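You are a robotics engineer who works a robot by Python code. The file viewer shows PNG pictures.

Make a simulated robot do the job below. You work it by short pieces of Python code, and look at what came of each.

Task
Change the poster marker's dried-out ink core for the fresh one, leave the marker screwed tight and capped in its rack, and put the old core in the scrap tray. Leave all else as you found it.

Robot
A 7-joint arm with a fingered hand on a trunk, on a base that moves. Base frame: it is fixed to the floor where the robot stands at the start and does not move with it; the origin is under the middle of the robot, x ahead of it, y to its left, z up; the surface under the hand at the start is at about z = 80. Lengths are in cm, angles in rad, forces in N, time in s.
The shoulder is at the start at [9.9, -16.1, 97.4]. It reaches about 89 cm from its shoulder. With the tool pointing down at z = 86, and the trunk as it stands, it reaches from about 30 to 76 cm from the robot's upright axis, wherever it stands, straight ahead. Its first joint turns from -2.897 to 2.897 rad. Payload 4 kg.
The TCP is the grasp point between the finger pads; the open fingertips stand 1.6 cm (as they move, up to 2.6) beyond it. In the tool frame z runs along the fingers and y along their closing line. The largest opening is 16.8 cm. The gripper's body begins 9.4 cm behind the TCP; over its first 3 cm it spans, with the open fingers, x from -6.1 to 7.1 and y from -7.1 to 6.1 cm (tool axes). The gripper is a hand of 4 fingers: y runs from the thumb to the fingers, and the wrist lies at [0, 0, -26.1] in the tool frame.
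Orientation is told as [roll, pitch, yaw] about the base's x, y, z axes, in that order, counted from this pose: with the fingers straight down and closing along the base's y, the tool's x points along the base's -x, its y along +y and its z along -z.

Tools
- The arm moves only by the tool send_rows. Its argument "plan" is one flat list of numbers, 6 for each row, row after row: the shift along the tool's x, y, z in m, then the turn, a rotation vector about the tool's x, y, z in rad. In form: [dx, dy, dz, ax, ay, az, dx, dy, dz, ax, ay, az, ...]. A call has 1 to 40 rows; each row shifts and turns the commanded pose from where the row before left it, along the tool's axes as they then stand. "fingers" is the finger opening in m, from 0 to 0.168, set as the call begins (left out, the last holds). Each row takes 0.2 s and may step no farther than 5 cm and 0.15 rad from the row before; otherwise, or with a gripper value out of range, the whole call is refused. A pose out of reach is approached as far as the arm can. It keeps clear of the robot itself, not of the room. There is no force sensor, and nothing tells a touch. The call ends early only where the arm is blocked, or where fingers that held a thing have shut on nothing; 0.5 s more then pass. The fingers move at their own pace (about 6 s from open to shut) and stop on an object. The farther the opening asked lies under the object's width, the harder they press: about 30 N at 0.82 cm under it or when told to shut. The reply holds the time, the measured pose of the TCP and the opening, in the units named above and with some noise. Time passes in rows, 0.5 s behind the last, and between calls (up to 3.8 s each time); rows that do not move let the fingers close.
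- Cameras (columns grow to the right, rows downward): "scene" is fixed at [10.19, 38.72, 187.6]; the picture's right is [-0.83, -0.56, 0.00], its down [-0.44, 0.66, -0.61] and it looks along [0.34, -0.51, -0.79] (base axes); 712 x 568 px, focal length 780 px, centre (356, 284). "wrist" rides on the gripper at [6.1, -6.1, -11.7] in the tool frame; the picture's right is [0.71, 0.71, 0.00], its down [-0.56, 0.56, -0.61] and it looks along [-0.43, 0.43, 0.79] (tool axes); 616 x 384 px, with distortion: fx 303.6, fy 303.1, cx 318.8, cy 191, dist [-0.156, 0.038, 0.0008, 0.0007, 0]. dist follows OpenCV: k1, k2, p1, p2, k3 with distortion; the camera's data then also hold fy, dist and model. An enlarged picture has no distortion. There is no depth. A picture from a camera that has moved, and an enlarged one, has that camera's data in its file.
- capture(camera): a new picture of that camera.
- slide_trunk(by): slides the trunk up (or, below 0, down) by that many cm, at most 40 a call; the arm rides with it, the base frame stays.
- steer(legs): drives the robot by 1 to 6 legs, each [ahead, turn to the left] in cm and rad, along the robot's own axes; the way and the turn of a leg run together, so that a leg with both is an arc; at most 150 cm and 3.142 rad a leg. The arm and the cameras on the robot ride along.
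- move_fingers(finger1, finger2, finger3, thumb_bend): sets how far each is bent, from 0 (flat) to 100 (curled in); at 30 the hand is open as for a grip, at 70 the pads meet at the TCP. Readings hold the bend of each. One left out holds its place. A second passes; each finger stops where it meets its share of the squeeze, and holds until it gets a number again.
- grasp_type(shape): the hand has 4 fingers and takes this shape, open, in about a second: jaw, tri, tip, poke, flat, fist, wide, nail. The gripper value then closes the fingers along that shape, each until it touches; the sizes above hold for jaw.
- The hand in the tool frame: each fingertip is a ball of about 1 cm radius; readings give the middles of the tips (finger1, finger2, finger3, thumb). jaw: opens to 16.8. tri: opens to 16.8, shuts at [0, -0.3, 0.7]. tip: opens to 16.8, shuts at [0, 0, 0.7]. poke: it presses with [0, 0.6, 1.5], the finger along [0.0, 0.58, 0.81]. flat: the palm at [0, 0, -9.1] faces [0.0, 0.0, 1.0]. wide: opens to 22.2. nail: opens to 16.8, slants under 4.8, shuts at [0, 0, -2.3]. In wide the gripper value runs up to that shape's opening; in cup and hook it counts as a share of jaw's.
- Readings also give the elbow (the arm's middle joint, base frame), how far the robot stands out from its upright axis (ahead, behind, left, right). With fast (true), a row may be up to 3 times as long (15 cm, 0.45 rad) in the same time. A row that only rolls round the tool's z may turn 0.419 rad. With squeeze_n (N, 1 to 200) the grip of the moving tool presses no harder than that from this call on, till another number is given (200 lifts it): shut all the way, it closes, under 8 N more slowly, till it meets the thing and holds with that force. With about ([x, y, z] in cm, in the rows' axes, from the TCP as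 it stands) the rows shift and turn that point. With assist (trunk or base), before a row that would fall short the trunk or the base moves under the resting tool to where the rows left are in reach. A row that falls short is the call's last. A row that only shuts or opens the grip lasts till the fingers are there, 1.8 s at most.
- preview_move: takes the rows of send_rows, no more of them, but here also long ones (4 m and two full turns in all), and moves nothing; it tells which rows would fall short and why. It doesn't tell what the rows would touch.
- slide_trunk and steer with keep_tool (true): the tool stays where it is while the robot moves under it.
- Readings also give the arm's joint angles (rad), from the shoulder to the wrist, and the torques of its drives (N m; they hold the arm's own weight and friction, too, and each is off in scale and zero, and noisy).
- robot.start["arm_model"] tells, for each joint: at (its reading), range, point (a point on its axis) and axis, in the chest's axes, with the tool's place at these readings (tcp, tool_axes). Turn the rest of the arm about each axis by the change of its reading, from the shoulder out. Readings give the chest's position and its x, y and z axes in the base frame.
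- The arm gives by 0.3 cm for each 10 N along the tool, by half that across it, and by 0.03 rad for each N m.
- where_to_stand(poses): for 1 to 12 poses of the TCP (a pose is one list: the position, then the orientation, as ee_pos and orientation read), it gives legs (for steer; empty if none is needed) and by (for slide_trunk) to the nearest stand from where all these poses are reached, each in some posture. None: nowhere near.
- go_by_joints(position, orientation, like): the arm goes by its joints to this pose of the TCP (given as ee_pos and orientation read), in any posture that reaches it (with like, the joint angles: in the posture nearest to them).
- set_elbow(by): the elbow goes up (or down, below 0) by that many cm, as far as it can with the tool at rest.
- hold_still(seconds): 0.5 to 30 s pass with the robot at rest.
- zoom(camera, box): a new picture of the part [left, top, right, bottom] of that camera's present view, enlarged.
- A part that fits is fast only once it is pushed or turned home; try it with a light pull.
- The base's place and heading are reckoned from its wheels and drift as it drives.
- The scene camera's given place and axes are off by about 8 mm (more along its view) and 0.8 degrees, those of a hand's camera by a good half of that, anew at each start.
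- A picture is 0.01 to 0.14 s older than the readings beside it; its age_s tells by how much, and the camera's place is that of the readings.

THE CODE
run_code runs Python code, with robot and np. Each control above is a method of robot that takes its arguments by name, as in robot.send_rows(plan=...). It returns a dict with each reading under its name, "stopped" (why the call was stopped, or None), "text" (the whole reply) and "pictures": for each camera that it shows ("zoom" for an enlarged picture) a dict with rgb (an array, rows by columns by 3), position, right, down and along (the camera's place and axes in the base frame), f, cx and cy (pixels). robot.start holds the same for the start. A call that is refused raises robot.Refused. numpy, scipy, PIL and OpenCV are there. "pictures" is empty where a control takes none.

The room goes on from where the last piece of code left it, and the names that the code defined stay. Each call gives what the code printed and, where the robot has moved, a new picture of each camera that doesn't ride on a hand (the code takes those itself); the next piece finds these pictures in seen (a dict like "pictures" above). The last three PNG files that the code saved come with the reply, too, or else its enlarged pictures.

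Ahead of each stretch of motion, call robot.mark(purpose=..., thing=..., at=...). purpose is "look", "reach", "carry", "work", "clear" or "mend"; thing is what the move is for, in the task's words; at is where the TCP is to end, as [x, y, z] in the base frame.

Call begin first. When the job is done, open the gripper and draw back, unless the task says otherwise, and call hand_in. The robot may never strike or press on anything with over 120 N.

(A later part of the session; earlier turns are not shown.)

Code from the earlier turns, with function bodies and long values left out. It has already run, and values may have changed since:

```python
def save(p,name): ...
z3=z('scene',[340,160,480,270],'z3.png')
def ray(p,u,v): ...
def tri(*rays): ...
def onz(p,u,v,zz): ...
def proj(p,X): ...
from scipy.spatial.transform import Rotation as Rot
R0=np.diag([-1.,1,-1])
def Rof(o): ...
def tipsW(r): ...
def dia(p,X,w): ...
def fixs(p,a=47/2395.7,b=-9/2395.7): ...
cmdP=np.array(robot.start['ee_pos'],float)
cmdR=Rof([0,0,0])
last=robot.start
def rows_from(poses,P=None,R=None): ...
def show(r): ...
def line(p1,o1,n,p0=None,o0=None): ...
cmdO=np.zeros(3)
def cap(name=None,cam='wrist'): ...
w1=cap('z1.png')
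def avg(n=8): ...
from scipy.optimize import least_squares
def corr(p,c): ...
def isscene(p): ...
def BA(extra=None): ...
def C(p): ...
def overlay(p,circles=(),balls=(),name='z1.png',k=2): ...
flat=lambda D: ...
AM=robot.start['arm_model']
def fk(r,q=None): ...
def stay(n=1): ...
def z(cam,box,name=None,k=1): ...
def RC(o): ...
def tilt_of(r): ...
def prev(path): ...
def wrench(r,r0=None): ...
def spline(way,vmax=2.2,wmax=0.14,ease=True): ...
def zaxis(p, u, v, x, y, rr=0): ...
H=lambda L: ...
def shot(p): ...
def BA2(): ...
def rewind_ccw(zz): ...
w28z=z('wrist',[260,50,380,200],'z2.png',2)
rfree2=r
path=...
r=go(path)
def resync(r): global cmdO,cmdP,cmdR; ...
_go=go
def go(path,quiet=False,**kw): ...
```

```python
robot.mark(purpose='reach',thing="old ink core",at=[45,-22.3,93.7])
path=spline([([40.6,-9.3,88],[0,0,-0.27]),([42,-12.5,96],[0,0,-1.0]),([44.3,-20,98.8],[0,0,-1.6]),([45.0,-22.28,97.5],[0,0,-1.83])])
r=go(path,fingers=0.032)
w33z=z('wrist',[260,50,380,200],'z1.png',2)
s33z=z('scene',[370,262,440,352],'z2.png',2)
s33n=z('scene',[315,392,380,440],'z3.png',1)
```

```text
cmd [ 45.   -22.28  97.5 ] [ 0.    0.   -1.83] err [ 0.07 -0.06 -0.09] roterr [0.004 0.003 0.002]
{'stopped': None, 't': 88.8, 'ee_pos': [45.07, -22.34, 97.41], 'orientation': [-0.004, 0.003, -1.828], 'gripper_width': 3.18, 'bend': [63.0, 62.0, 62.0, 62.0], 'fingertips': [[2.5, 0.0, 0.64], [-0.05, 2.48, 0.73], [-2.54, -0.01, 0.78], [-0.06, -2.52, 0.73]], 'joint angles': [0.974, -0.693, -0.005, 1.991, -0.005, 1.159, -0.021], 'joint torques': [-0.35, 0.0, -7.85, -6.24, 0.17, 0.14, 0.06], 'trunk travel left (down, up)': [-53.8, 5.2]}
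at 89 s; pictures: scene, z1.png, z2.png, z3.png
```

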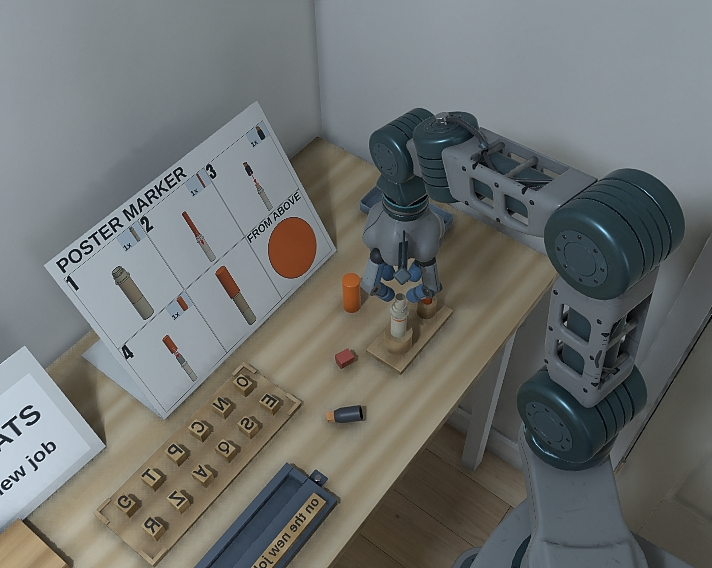

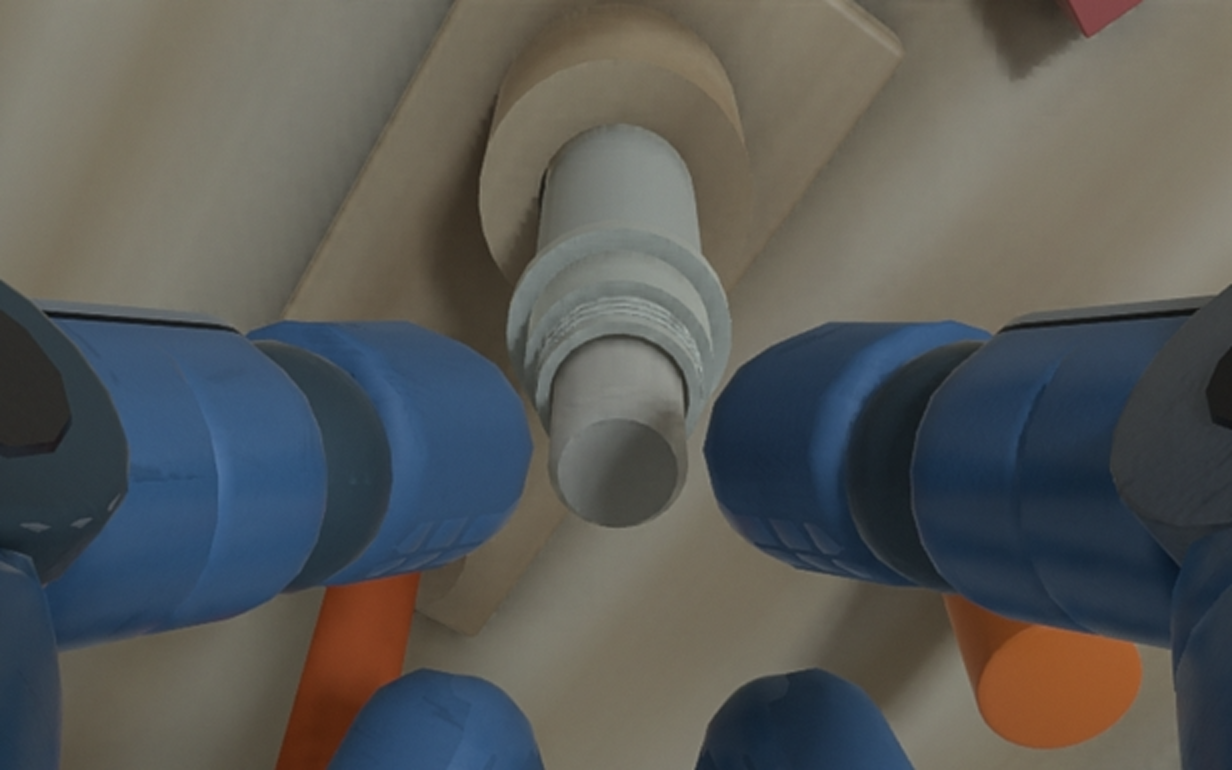

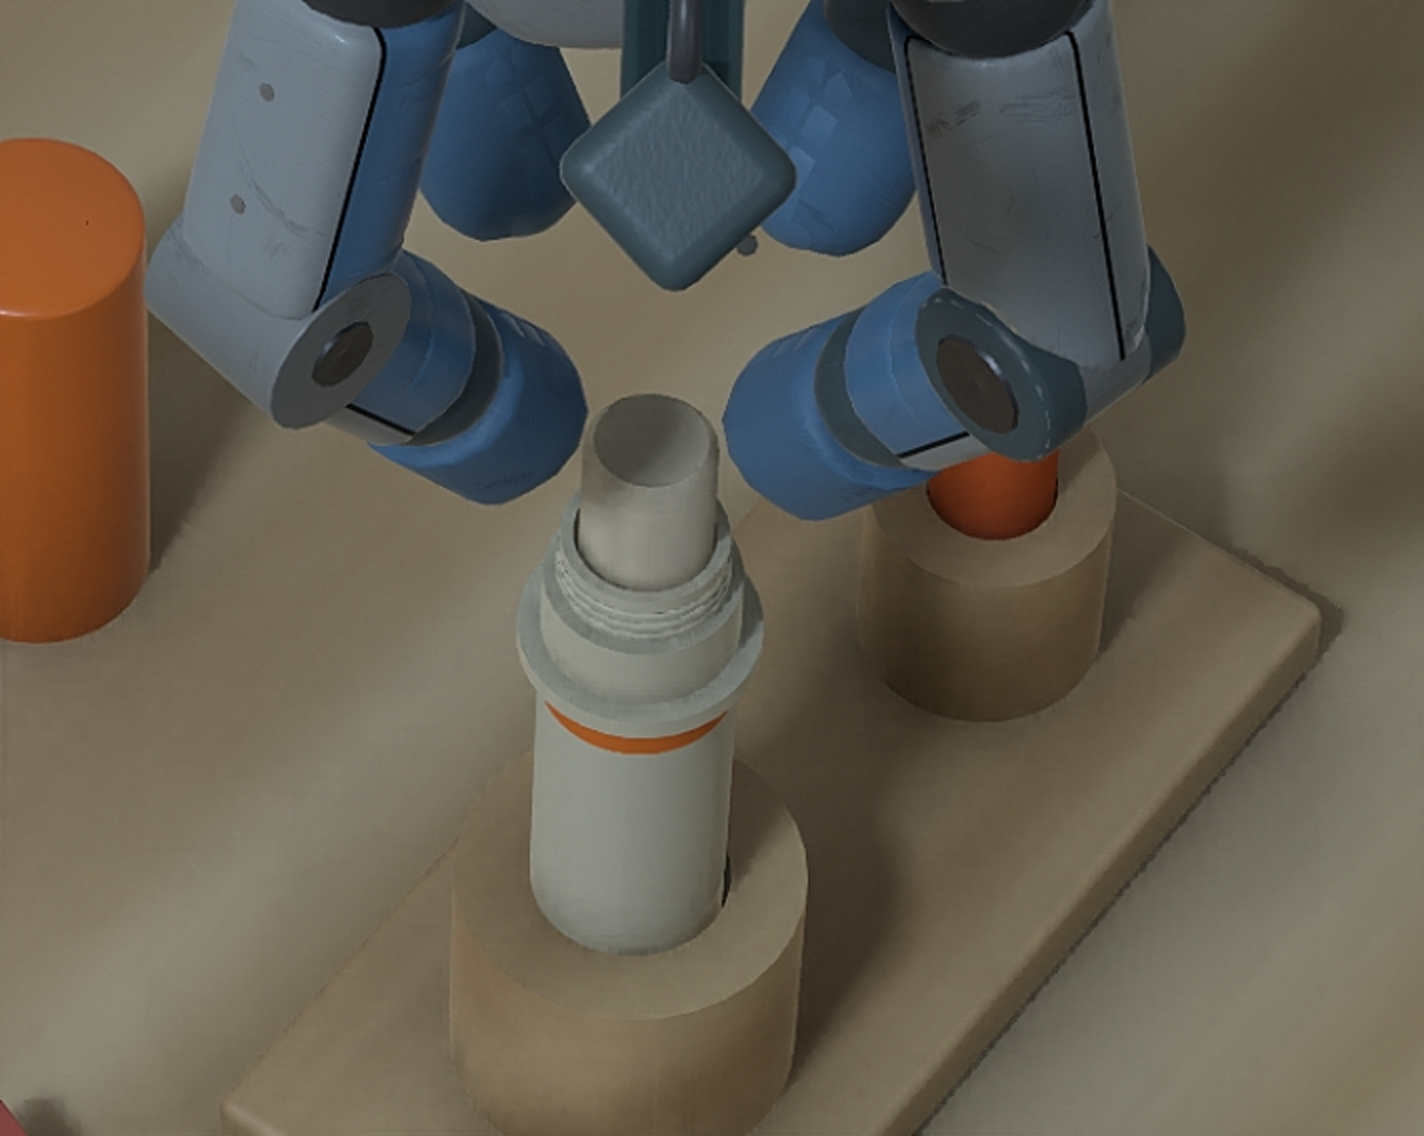

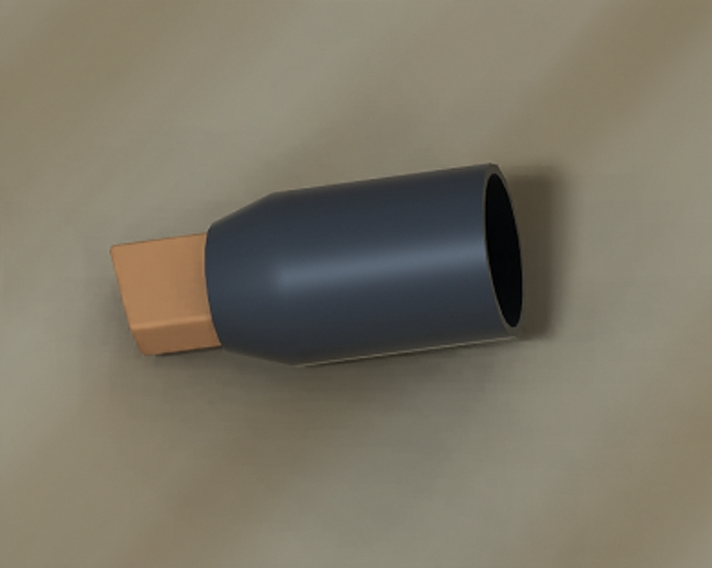

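```python
print('coretop',zaxis(s33z,651/2,441/2,45.05,-22.3),zaxis(w33z,617/2,472/2,45.05,-22.3))
print('neck inner',zaxis(s33z,644/2,591/2,45.05,-22.3,0.83),zaxis(w33z,619/2,335/2,45.05,-22.3,0.83),zaxis(w28z,615/2,351/2,45.05,-22.3,0.83))
print('dias: core',dia(s33z,[45,-22.3,93],136/2),'neck in',dia(s33z,[45,-22.3,92],143/2),'neck out',dia(s33z,[45,-22.3,92],172/2),'collar',dia(s33z,[45,-22.3,91],202/2),'flange',dia(s33z,[45,-22.3,90],247/2))
tr=[tri(ray(C(z3),*a),ray(C(w1),*b)) for a,b in [((455,415),(572/2,418/2)),((100,215),(742/2,498/2)),((225,100),(686/2,559/2))]]
print(tr)
for (u,v) in [(225,98),(97,217),(455,419),(580,287)]: print('tray',onz(C(z3),u,v,82))
for (u,v) in [(112,0),(712,315)]: print('table edge at wall',onz(C(z3),u,v,80))
def Rtool(zdir,camdir):
    zt=np.array(zdir,float);zt/=np.linalg.norm(zt);c=np.array(camdir,float);c-=zt*(c@zt);c/=np.linalg.norm(c)
    s=np.cross(zt,c); return np.stack([(c+s)/2**.5,(s-c)/2**.5,zt],1)
def OofR(R,near):
    u=-R[:,2]; ax=np.cross([0,0,1],u); s=np.linalg.norm(ax); tv=ax/s*np.arctan2(s,u[2]) if s>1e-9 else np.zeros(3)
    Mz=Rot.from_rotvec(-tv).as_matrix()@R@R0.T; yw=np.arctan2(Mz[1,0],Mz[0,0]); yw+=2*np.pi*np.round((near-yw)/2/np.pi)
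    return np.array([tv[0],tv[1],yw])
def dirv(az,el): az,el=np.radians([az,el]); return np.array([np.cos(az)*np.cos(el),np.sin(az)*np.cos(el),np.sin(el)])
def ik(P,R,q0,r=None,chest=None):
    r=dict(r or last); lo,hi=np.array(AM['range']).T
    if chest is not None: r['chest position']=[0,0,chest]
    def f(q):
        p,Rt,_,_=fk(r,q); return np.r_[p-P,30*Rot.from_matrix(Rt@R.T).as_rotvec(),0.05*(q-q0)]
    s=least_squares(f,np.clip(q0,lo+.03,hi-.03),bounds=(lo+.02,hi-.02)); return s.x,np.linalg.norm(s.fun[:6]),fk(r,s.x)[2]
Rt=Rtool(dirv(-15,-25),[0,0,1]); print(OofR(Rt,-4.2))
print(ik(np.array([55,-46.2,86.2]),Rt,np.array([1,0,0.3,2,-.5,1.8,1.5])))
```

```text
coretop (np.float64(93.7), 0.01) (np.float64(93.7), 0.11)
neck inner (np.float64(91.84), -0.01) (np.float64(91.8), 0.14) (np.float64(92.08), 0.06)
dias: core 1.6252603569905573 neck in 1.7203749520763527 neck out 2.069262180119809 collar 2.4463703565844246 flange 3.011150968321657
[(array([ 51.96 , -44.233,  79.689]), [np.float64(0.6704860951215001), np.float64(0.6704860951214794)]), (array([ 69.753, -47.422,  77.098]), [np.float64(0.5863737517091709), np.float64(0.5863737517091671)]), (array([ 67.03 , -52.389,  81.115]), [np.float64(0.07534844531914178), np.float64(0.0753484453191433)])]
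tray [ 66.571 -51.781  82.   ]
tray [ 67.159 -44.143  82.   ]
tray [ 51.462 -43.023  82.   ]
tray [ 50.919 -50.791  82.   ]
table edge at wall [ 74.146 -55.563  80.   ]
table edge at wall [ 47.04  -53.919  80.   ]
[-0.294 -1.096 -4.189]
(array([ 0.825,  0.45 ,  0.809,  2.089, -0.971, -0.372,  1.273]), np.float64(0.00040679506878701883), array([[  5.92 ,   0.02 ,  89.5  ],
       [ 17.19 , -12.171,  97.5  ],
       [ 17.19 , -12.171, 105.48 ],
       [ 23.449, -32.693, 120.986],
       [ 25.957, -40.909, 101.329],
       [ 32.169, -40.082,  97.223],
       [ 38.298, -41.724,  94.265]]))
at 89 s; pictures: none, as the robot has not moved
```

```python
r=go(spline([([45.03,-22.27,93.7],[0,0,-1.83])]),fingers=0.026)
r=go(stay(1),fingers=0.0,squeeze_n=12)
w34z=z('wrist',[260,50,380,200],'z1.png')
robot.mark(purpose='work',thing="old ink core",at=[45,-22.3,106])
r=go(line([45.03,-22.27,95.5],[0,0,-1.83],3))
w35z=z('wrist',[260,50,380,200],'z2.png')
s35z=z('scene',[370,262,440,352],'z3.png')
```

```text
cmd [ 45.03 -22.27  93.7 ] [ 0.    0.   -1.83] err [ 0.14  0.04 -0.05] roterr [0.004 0.002 0.002]
{'stopped': None, 't': 90.2, 'ee_pos': [45.17, -22.23, 93.65], 'orientation': [-0.003, 0.003, -1.828], 'gripper_width': 2.57, 'bend': [62.0, 63.0, 62.0, 64.0], 'fingertips': [[2.47, -0.01, 0.85], [0.0, 2.34, 0.71], [-2.62, -0.03, 0.78], [-0.01, -2.35, 0.68]], 'joint angles': [0.976, -0.696, 0.044, 2.072, -0.002, 1.028, -0.021], 'joint torques': [0.29, -0.42, -7.84, -5.55, 0.09, 0.05, 0.04], 'trunk travel left (down, up)': [-53.8, 5.2]}
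cmd [ 45.03 -22.27  93.7 ] [ 0.    0.   -1.83] err [ 0.16  0.03 -0.04] roterr [0.004 0.002 0.002]
{'stopped': None, 't': 91.6, 'ee_pos': [45.19, -22.24, 93.66], 'orientation': [-0.003, 0.003, -1.828], 'gripper_width': 1.4, 'bend': [68.0, 68.0, 68.0, 66.0], 'fingertips': [[1.56, 0.03, 0.53], [0.02, 1.37, 0.68], [-1.34, -0.02, 0.55], [-0.04, -1.62, 0.65]], 'joint angles': [0.976, -0.696, 0.044, 2.072, -0.002, 1.028, -0.021], 'joint torques': [0.08, -0.31, -7.86, -5.78, 0.1, 0.04, 0.04], 'trunk travel left (down, up)': [-53.8, 5.2]}
cmd [ 45.03 -22.27  95.5 ] [ 0.    0.   -1.83] err [ 0.13 -0.12  0.07] roterr [0.004 0.002 0.002]
{'stopped': None, 't': 92.5, 'ee_pos': [45.16, -22.39, 95.57], 'orientation': [-0.003, 0.003, -1.828], 'gripper_width': 1.4, 'bend': [68.0, 68.0, 68.0, 66.0], 'fingertips': [[1.56, 0.03, 0.53], [0.02, 1.37, 0.68], [-1.34, -0.02, 0.55], [-0.04, -1.62, 0.65]], 'joint angles': [0.97, -0.689, 0.014, 2.039, -0.002, 1.089, -0.024], 'joint torques': [-0.38, 0.0, -7.23, -6.17, 0.07, 0.09, 0.0], 'trunk travel left (down, up)': [-53.8, 5.2]}
at 93 s; pictures: scene, z1.png, z2.png, z3.png
```

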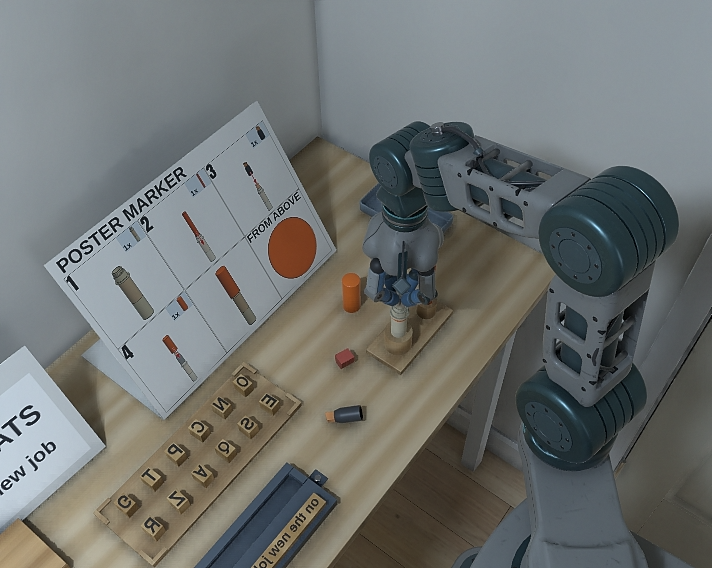

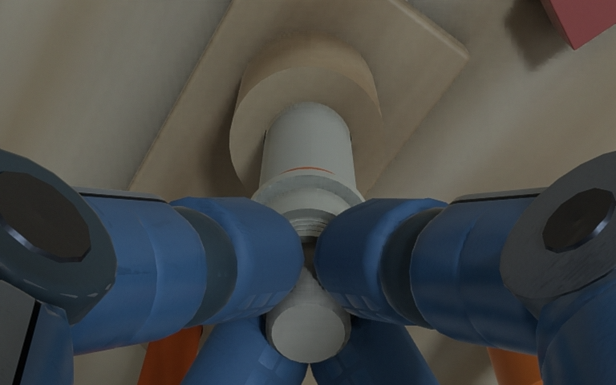

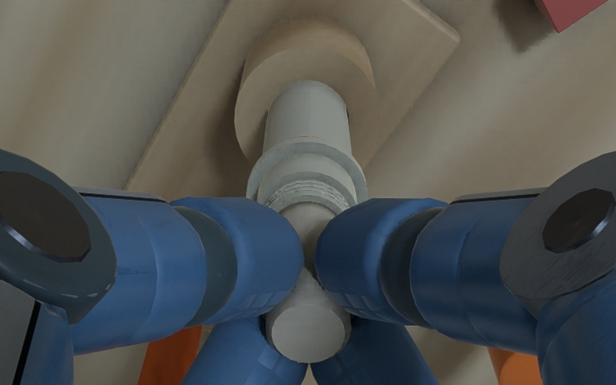

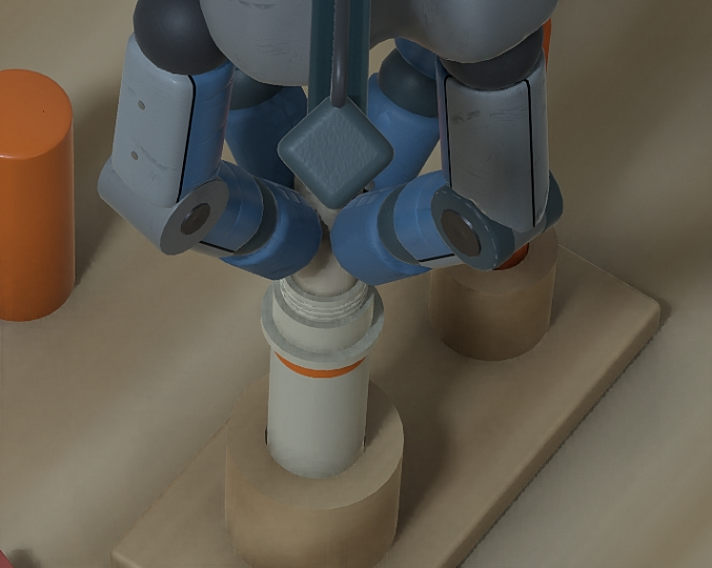

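```python
def ring(p):
    a=np.asarray(p['rgb']).astype(float)[250:450,305:335]; m=(a[...,0]>1.6*a[...,1])&(a[...,0]>90)
    return 250+np.nonzero(m)[0].mean()
ring0=ring(s35z); print(ring0)
for zz,n in [(98.8,4),(102.1,4),(106.6,5)]:
    r=go(line([45.03,-22.3,zz],[0,0,-1.83],n),quiet=True)
    s=z('scene',[370,262,440,352],'z3.png'); print(r['ee_pos'],ring(s))
    if r['stopped'] or abs(ring(s)-ring0)>12: break
w36z=z('wrist',[260,30,380,200],'z2.png')
s36z=z('scene',[360,225,450,345],'z3.png',2)
```

```text
373.02150537634407
[45.17, -22.27, 98.58] 373.14814814814815
[45.04, -22.3, 102.11] 373.69565217391306
[45.14, -22.23, 106.49] 372.7872340425532
at 96 s; pictures: scene, z2.png, z3.png
```

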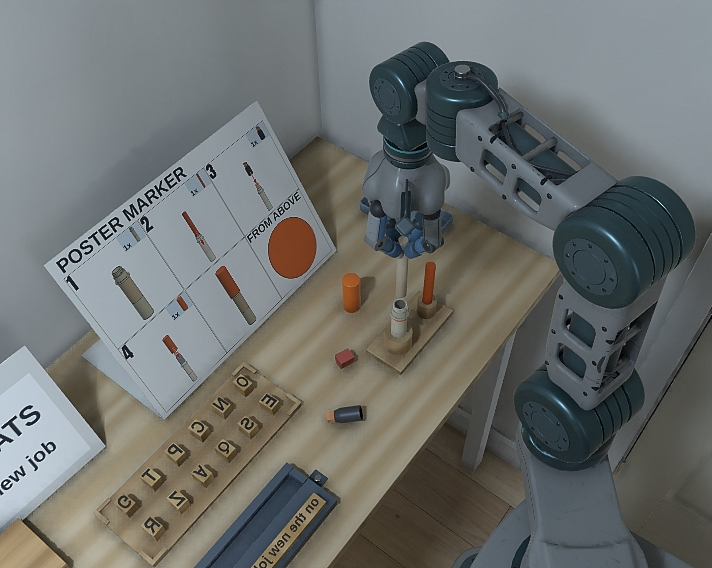

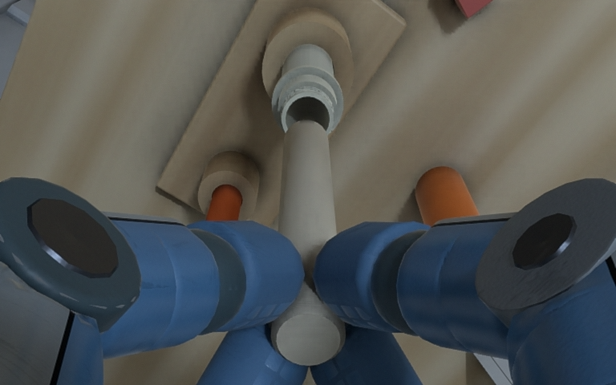

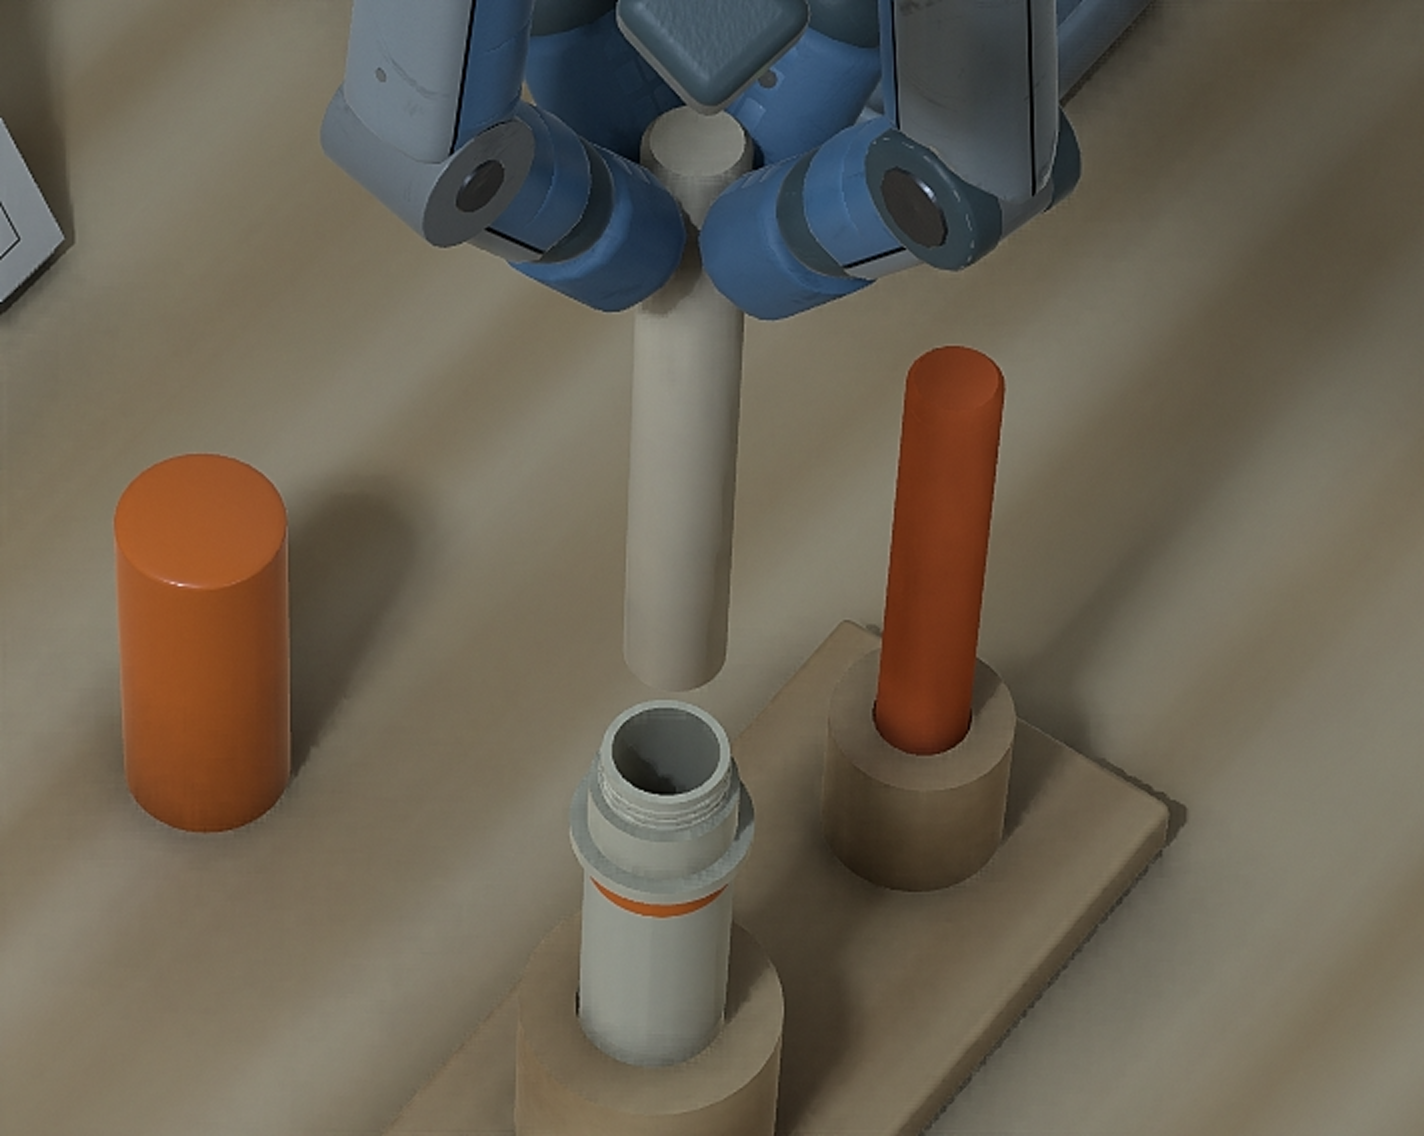

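```python
def hand_pts(rt=1.5,ext=None):
    L=[]
    rk=4.9+0.45*rt
    for a in [(1,0),(0,1),(-1,0),(0,-1)]:
        a=np.array(a,float)
        for t in np.linspace(0,1,5):
            L.append([*(a*(rt+(rk-rt)*t)),0.6-5.0*t,1.15])
            L.append([*(a*(rk+(4.5-rk)*t)),-4.4-5.6*t,1.25])
    for th in np.linspace(0,2*np.pi,12,endpoint=False):
        L.append([4*np.cos(th),4*np.sin(th),-12,2.5])
    L+=[[0,0,-16,4],[0,0,-20,4],[0,0,-26,6],[6.8,-6.8,-13,2.2],[4.5,-4.5,-15,1.5]]
    if ext: L+=ext
    return np.array(L)
cyl={'fresh':(44.5,-30.3,0.85,93.4),'marker':(45.05,-22.3,1.5,93.8),'cap':(56.05,-25.1,1.5,87.1),'sock1':(45,-22.3,2.25,84.8),'sock2':(44.5,-30.3,1.6,84.5),'eraser':(50.5,-15.2,1.7,81.9)}
boxes={'stamps':(52.5,66,-5,28,84),'stick':(38,49,2,28,83),'plate':(40.8,48.6,-33.5,-18.2,81)}
def clear(path,rt=1.5,ext=None,skip=()):
    Hh=hand_pts(rt,ext);out={}
    for p,o in path:
        W=np.array(p)+Hh[:,:3]@RC(o).T;rr=Hh[:,3];d={}
        for n,(x,y,c,t) in cyl.items(): d[n]=np.hypot(np.maximum(np.hypot(W[:,0]-x,W[:,1]-y)-c,0),np.maximum(W[:,2]-t,0))-rr
        for n,(x0,x1,y0,y1,t) in boxes.items(): d[n]=np.linalg.norm(W-np.clip(W,[x0,y0,0],[x1,y1,t]),axis=1)-rr
        d['wall']=W[:,1]-(-53.9-0.0607*(W[:,0]-47))-rr
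        d['table']=np.hypot(W[:,2]-79.95,np.maximum(30+0.06*(W[:,1]+53)-W[:,0],0))-rr
        d['sheet']=np.hypot(np.maximum(((64.6+0.07*(W[:,1]+33.3)+0.3*(W[:,2]-80))-W[:,0])*0.95,0),np.maximum(-34-W[:,1],0))-rr
        for n in d:
            if n not in skip: out[n]=min(out.get(n,99),round(float(d[n].min()),1))
    return out
path=spline([([49,-27,107],[-0.07,-0.27,-2.4]),([53,-38,103],[-0.2,-0.75,-3.5]),([54.7,-45.3,94],[-0.28,-1.045,-4.19]),([54.7,-45.7,88.3],[-0.28,-1.045,-4.19])])
print(len(path),clear(path,1.5,[[0,0,t,0.85] for t in (3,6,9,11.5)]))
prev(path)
print(zaxis(s36z,674/2,691/2,45.1,-22.25,0.8))
```

```text
24 {'fresh': 5.5, 'marker': 0.6, 'cap': 8.6, 'sock1': 9.6, 'sock2': 8.1, 'eraser': 14.3, 'stamps': 21.3, 'stick': 27.0, 'plate': 8.0, 'wall': 4.0, 'table': 2.1, 'sheet': 8.7}
every row is in reach
fingertips at the last pose, as now bent (base frame): [[55.6, -46.9, 88.9], [54.7, -46.6, 87.0], [55.2, -44.7, 87.0], [56.2, -44.8, 88.9]]
(np.float64(94.56), -0.19)
at 96 s; pictures: scene
```

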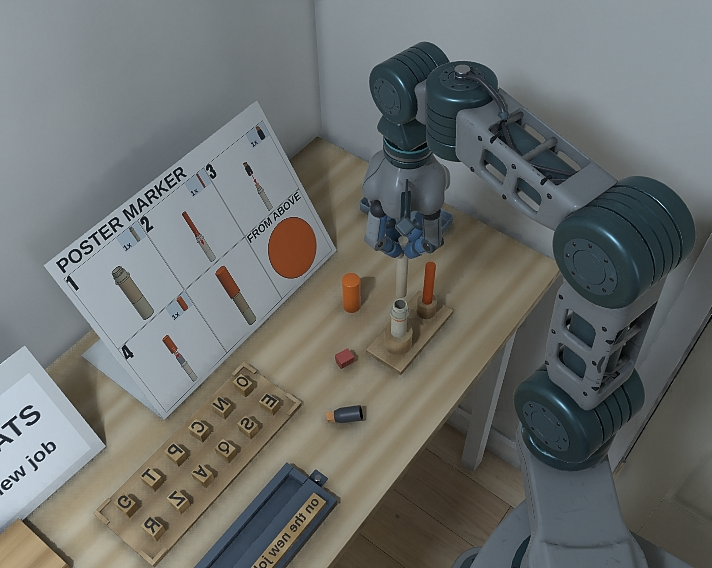

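```python
robot.mark(purpose='carry',thing="old ink core",at=[54.7,-45.7,86.7])
r=go(path); rfree2=r
w37=cap('z1.png')
s37z=z('scene',[345,150,495,280],'z2.png',2)
```

```text
cmd [ 54.7 -45.7  88.3] [-0.28  -1.045 -4.19 ] err [ 0.14  0.01 -0.13] roterr [ 0.002 -0.001  0.003]
{'stopped': None, 't': 101.7, 'ee_pos': [54.84, -45.69, 88.17], 'orientation': [-0.928, 0.671, 1.749], 'gripper_width': 1.41, 'bend': [68.0, 68.0, 68.0, 66.0], 'fingertips': [[1.56, 0.03, 0.53], [0.02, 1.37, 0.68], [-1.34, -0.02, 0.55], [-0.04, -1.62, 0.65]], 'joint angles': [1.285, -0.302, 0.654, 2.114, -0.712, -0.461, 1.599], 'joint torques': [-0.41, -0.04, -12.44, -4.22, -1.4, -0.98, 0.06], 'trunk travel left (down, up)': [-53.8, 5.2]}
at 102 s; pictures: scene, z1.png, z2.png
```

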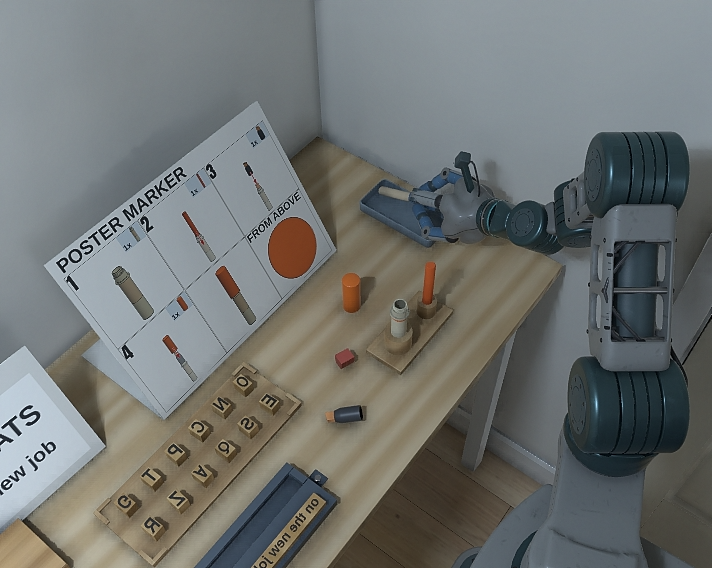

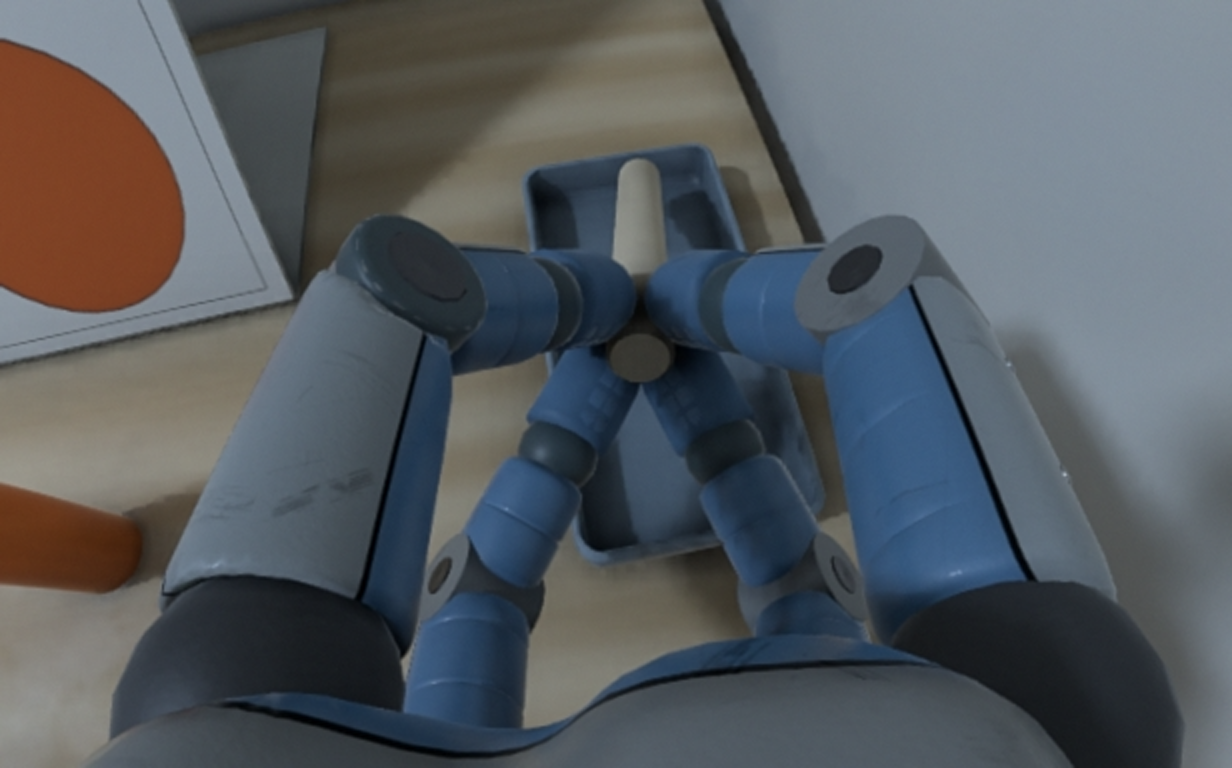

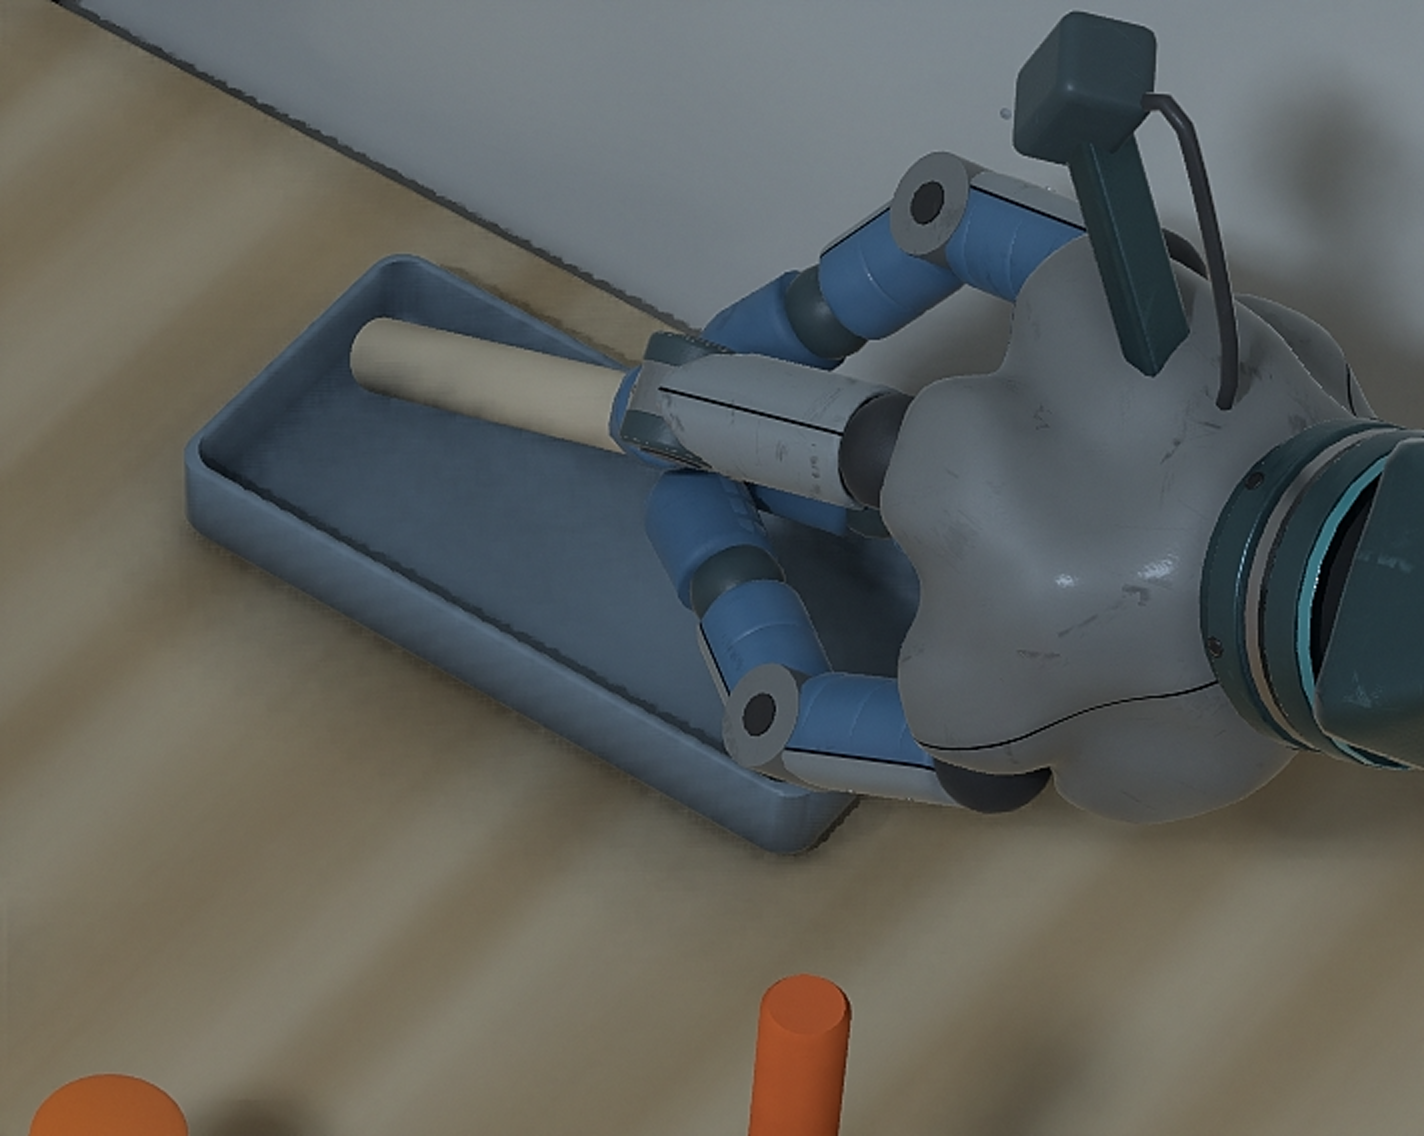

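```python
print('end',tri(ray(C(s37z),378/2,355/2),ray(C(w37),639/2,170/2)))
for a,b in [((186,448),(524,172)),((404,252),(706,143)),((793,800),(590,565))]: print(tri(ray(C(s37z),a[0]/2,a[1]/2),ray(C(w37),b[0]/2,b[1]/2)))
print(np.array(last['ee_pos'])+12.1*Rof(last['orientation'])[:,2])
o2=[-0.298,-1.113,-4.19]
for rt in (1.5,3.3):
    Hh=hand_pts(rt);W=np.array([54.5,-45.8,86.0])+Hh[:,:3]@RC(o2).T;print(rt,(W[:,2]-Hh[:,3]).min())
print(np.array([54.5,-45.8,86.0])+12.1*RC(o2)[:,2])
```

```text
end (array([ 65.009, -48.388,  82.779]), [np.float64(0.1910565134321167), np.float64(0.19105651343213673)])
(array([ 66.943, -44.086,  82.281]), [np.float64(0.033193035909510324), np.float64(0.03319303590952597)])
(array([ 66.413, -51.677,  82.214]), [np.float64(0.10570020741006053), np.float64(0.10570020741005373)])
(array([ 51.387, -43.158,  81.837]), [np.float64(0.16654400095408842), np.float64(0.16654400095410543)])
[ 65.171 -48.412  82.489]
1.5 82.93168506135926
3.3 82.40764694619176
[ 65.179 -48.659  81.082]
at 102 s; pictures: none, as the robot has not moved
```

```python
r=go(line([54.2,-45.8,86.15],o2,4)); print(wrench(r,rfree2))
robot.mark(purpose='clear',thing="old ink core",at=[54.2,-45.8,86.15])
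r=go(stay(1),fingers=0.046)
w38=cap('z1.png')
s38z=z('scene',[345,150,495,280],'z2.png',1)
```

```text
cmd [ 54.2  -45.8   86.15] [-0.298 -1.113 -4.19 ] err [ 0.08  0.08 -0.12] roterr [0.    0.001 0.001]
{'stopped': None, 't': 103.0, 'ee_pos': [54.28, -45.72, 86.03], 'orientation': [-1.009, 0.701, 1.696], 'gripper_width': 1.39, 'bend': [68.0, 68.0, 68.0, 66.0], 'fingertips': [[1.56, 0.03, 0.53], [0.02, 1.37, 0.68], [-1.34, -0.02, 0.55], [-0.04, -1.62, 0.65]], 'joint angles': [1.342, -0.339, 0.805, 2.089, -0.836, -0.585, 1.452], 'joint torques': [0.49, -0.3, -13.03, -3.33, -1.73, -0.82, 0.02], 'trunk travel left (down, up)': [-53.8, 5.2]}
[-3.117  1.537  1.681 -0.044 -0.064  0.058]
cmd [ 54.2  -45.8   86.15] [-0.298 -1.113 -4.19 ] err [ 0.07  0.06 -0.11] roterr [ 0.001 -0.001  0.   ]
{'stopped': None, 't': 104.1, 'ee_pos': [54.27, -45.74, 86.04], 'orientation': [-1.011, 0.7, 1.694], 'gripper_width': 4.66, 'bend': [59.0, 59.0, 59.0, 59.0], 'fingertips': [[3.25, 0.03, 0.58], [-0.08, 3.27, 0.69], [-3.2, -0.08, 0.73], [-0.05, -3.27, 0.69]], 'joint angles': [1.342, -0.337, 0.803, 2.089, -0.836, -0.583, 1.452], 'joint torques': [0.03, -0.26, -12.9, -3.23, -1.65, -0.87, 0.05], 'trunk travel left (down, up)': [-53.8, 5.2]}
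at 104 s; pictures: scene, z1.png, z2.png
```

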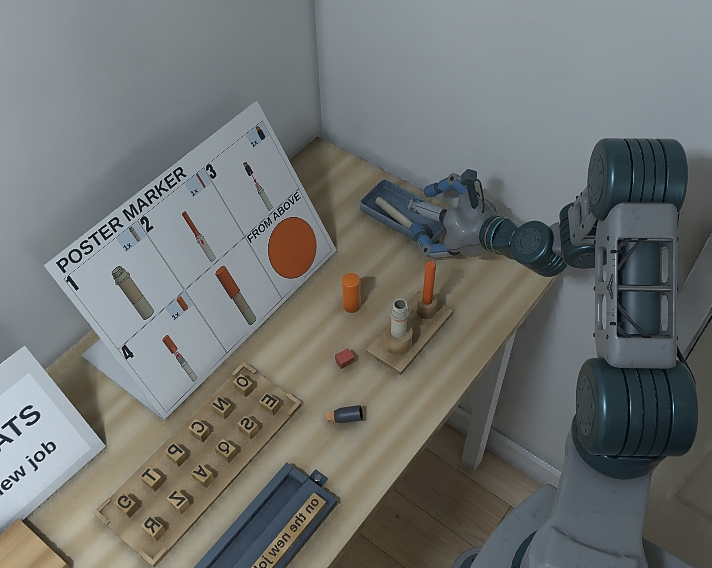

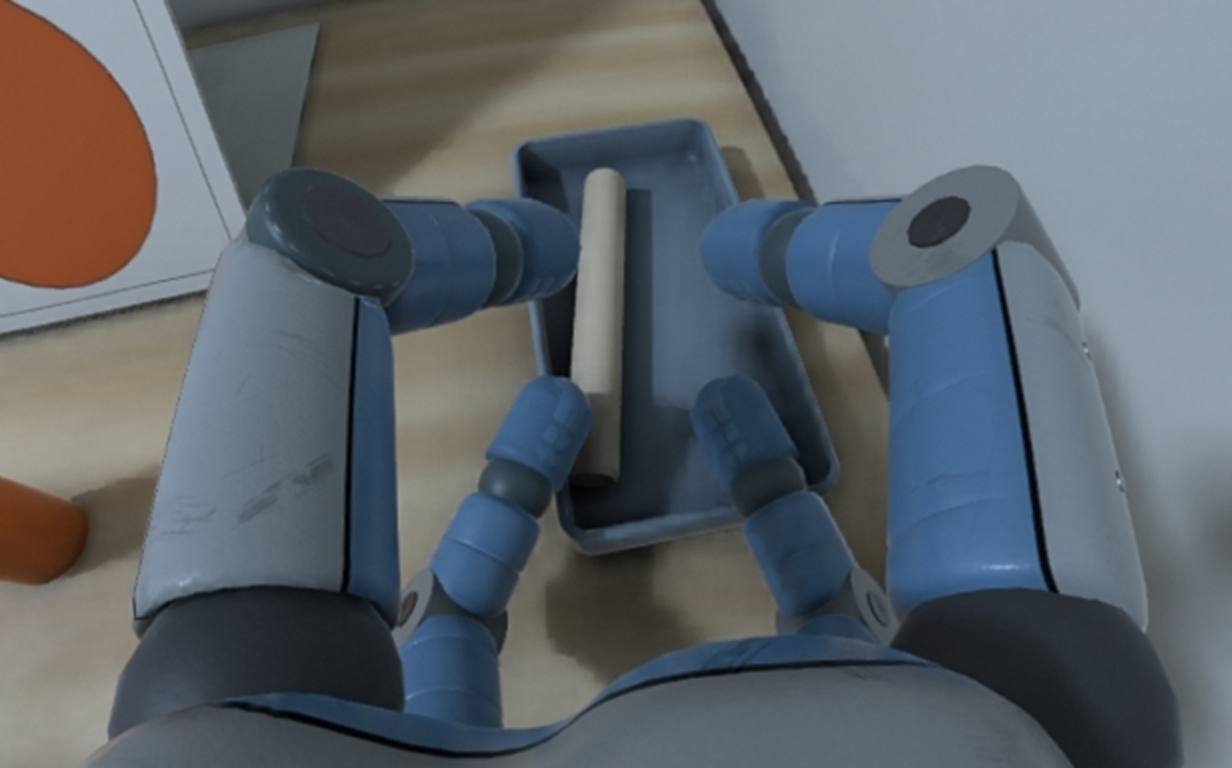

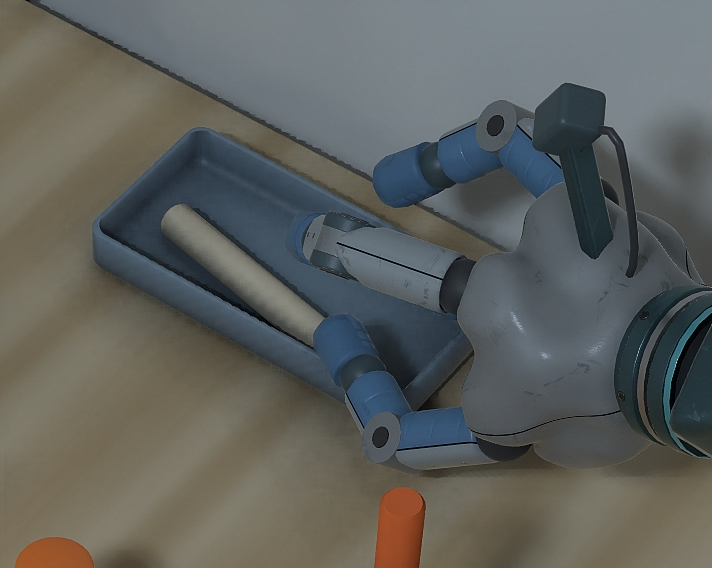

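```python
cyl['marker']=(45.05,-22.3,1.5,92)
path=spline([([53.5,-45,92],[-0.27,-1.0,-4.19]),([49.5,-38,99.5],[-0.12,-0.45,-3.8]),([45.2,-31.3,99.5],[-0.01,-0.04,-3.43]),([44.5,-30.3,96.8],[0,0,-3.4])])
print(len(path),clear(path,3.2))
robot.mark(purpose='reach',thing="fresh ink core",at=[44.5,-30.3,93.3])
r=go(path,fingers=0.03)
w39z=z('wrist',[260,50,380,200],'z1.png',2)
s39z=z('scene',[380,232,470,342],'z2.png',2)
```

```text
16 {'fresh': 2.5, 'marker': 4.3, 'cap': 11.6, 'sock1': 10.6, 'sock2': 7.2, 'eraser': 17.1, 'stamps': 25.1, 'stick': 30.6, 'plate': 6.5, 'wall': 3.3, 'table': 3.9, 'sheet': 12.9}
cmd [ 44.5 -30.3  96.8] [-0.  -0.  -3.4] err [ 0.06  0.18 -0.21] roterr [-0.     0.003  0.006]
{'stopped': None, 't': 107.8, 'ee_pos': [44.56, -30.12, 96.59], 'orientation': [0.001, -0.003, 2.889], 'gripper_width': 3.08, 'bend': [63.0, 63.0, 63.0, 62.0], 'fingertips': [[2.39, 0.06, 0.69], [0.1, 2.34, 0.74], [-2.38, -0.02, 0.68], [-0.05, -2.49, 0.61]], 'joint angles': [0.983, -0.473, 0.093, 1.902, 0.003, 1.148, 1.312], 'joint torques': [-0.16, -0.46, -8.95, -6.01, 0.17, -0.05, 0.07], 'trunk travel left (down, up)': [-53.8, 5.2]}
at 108 s; pictures: scene, z1.png, z2.png
```

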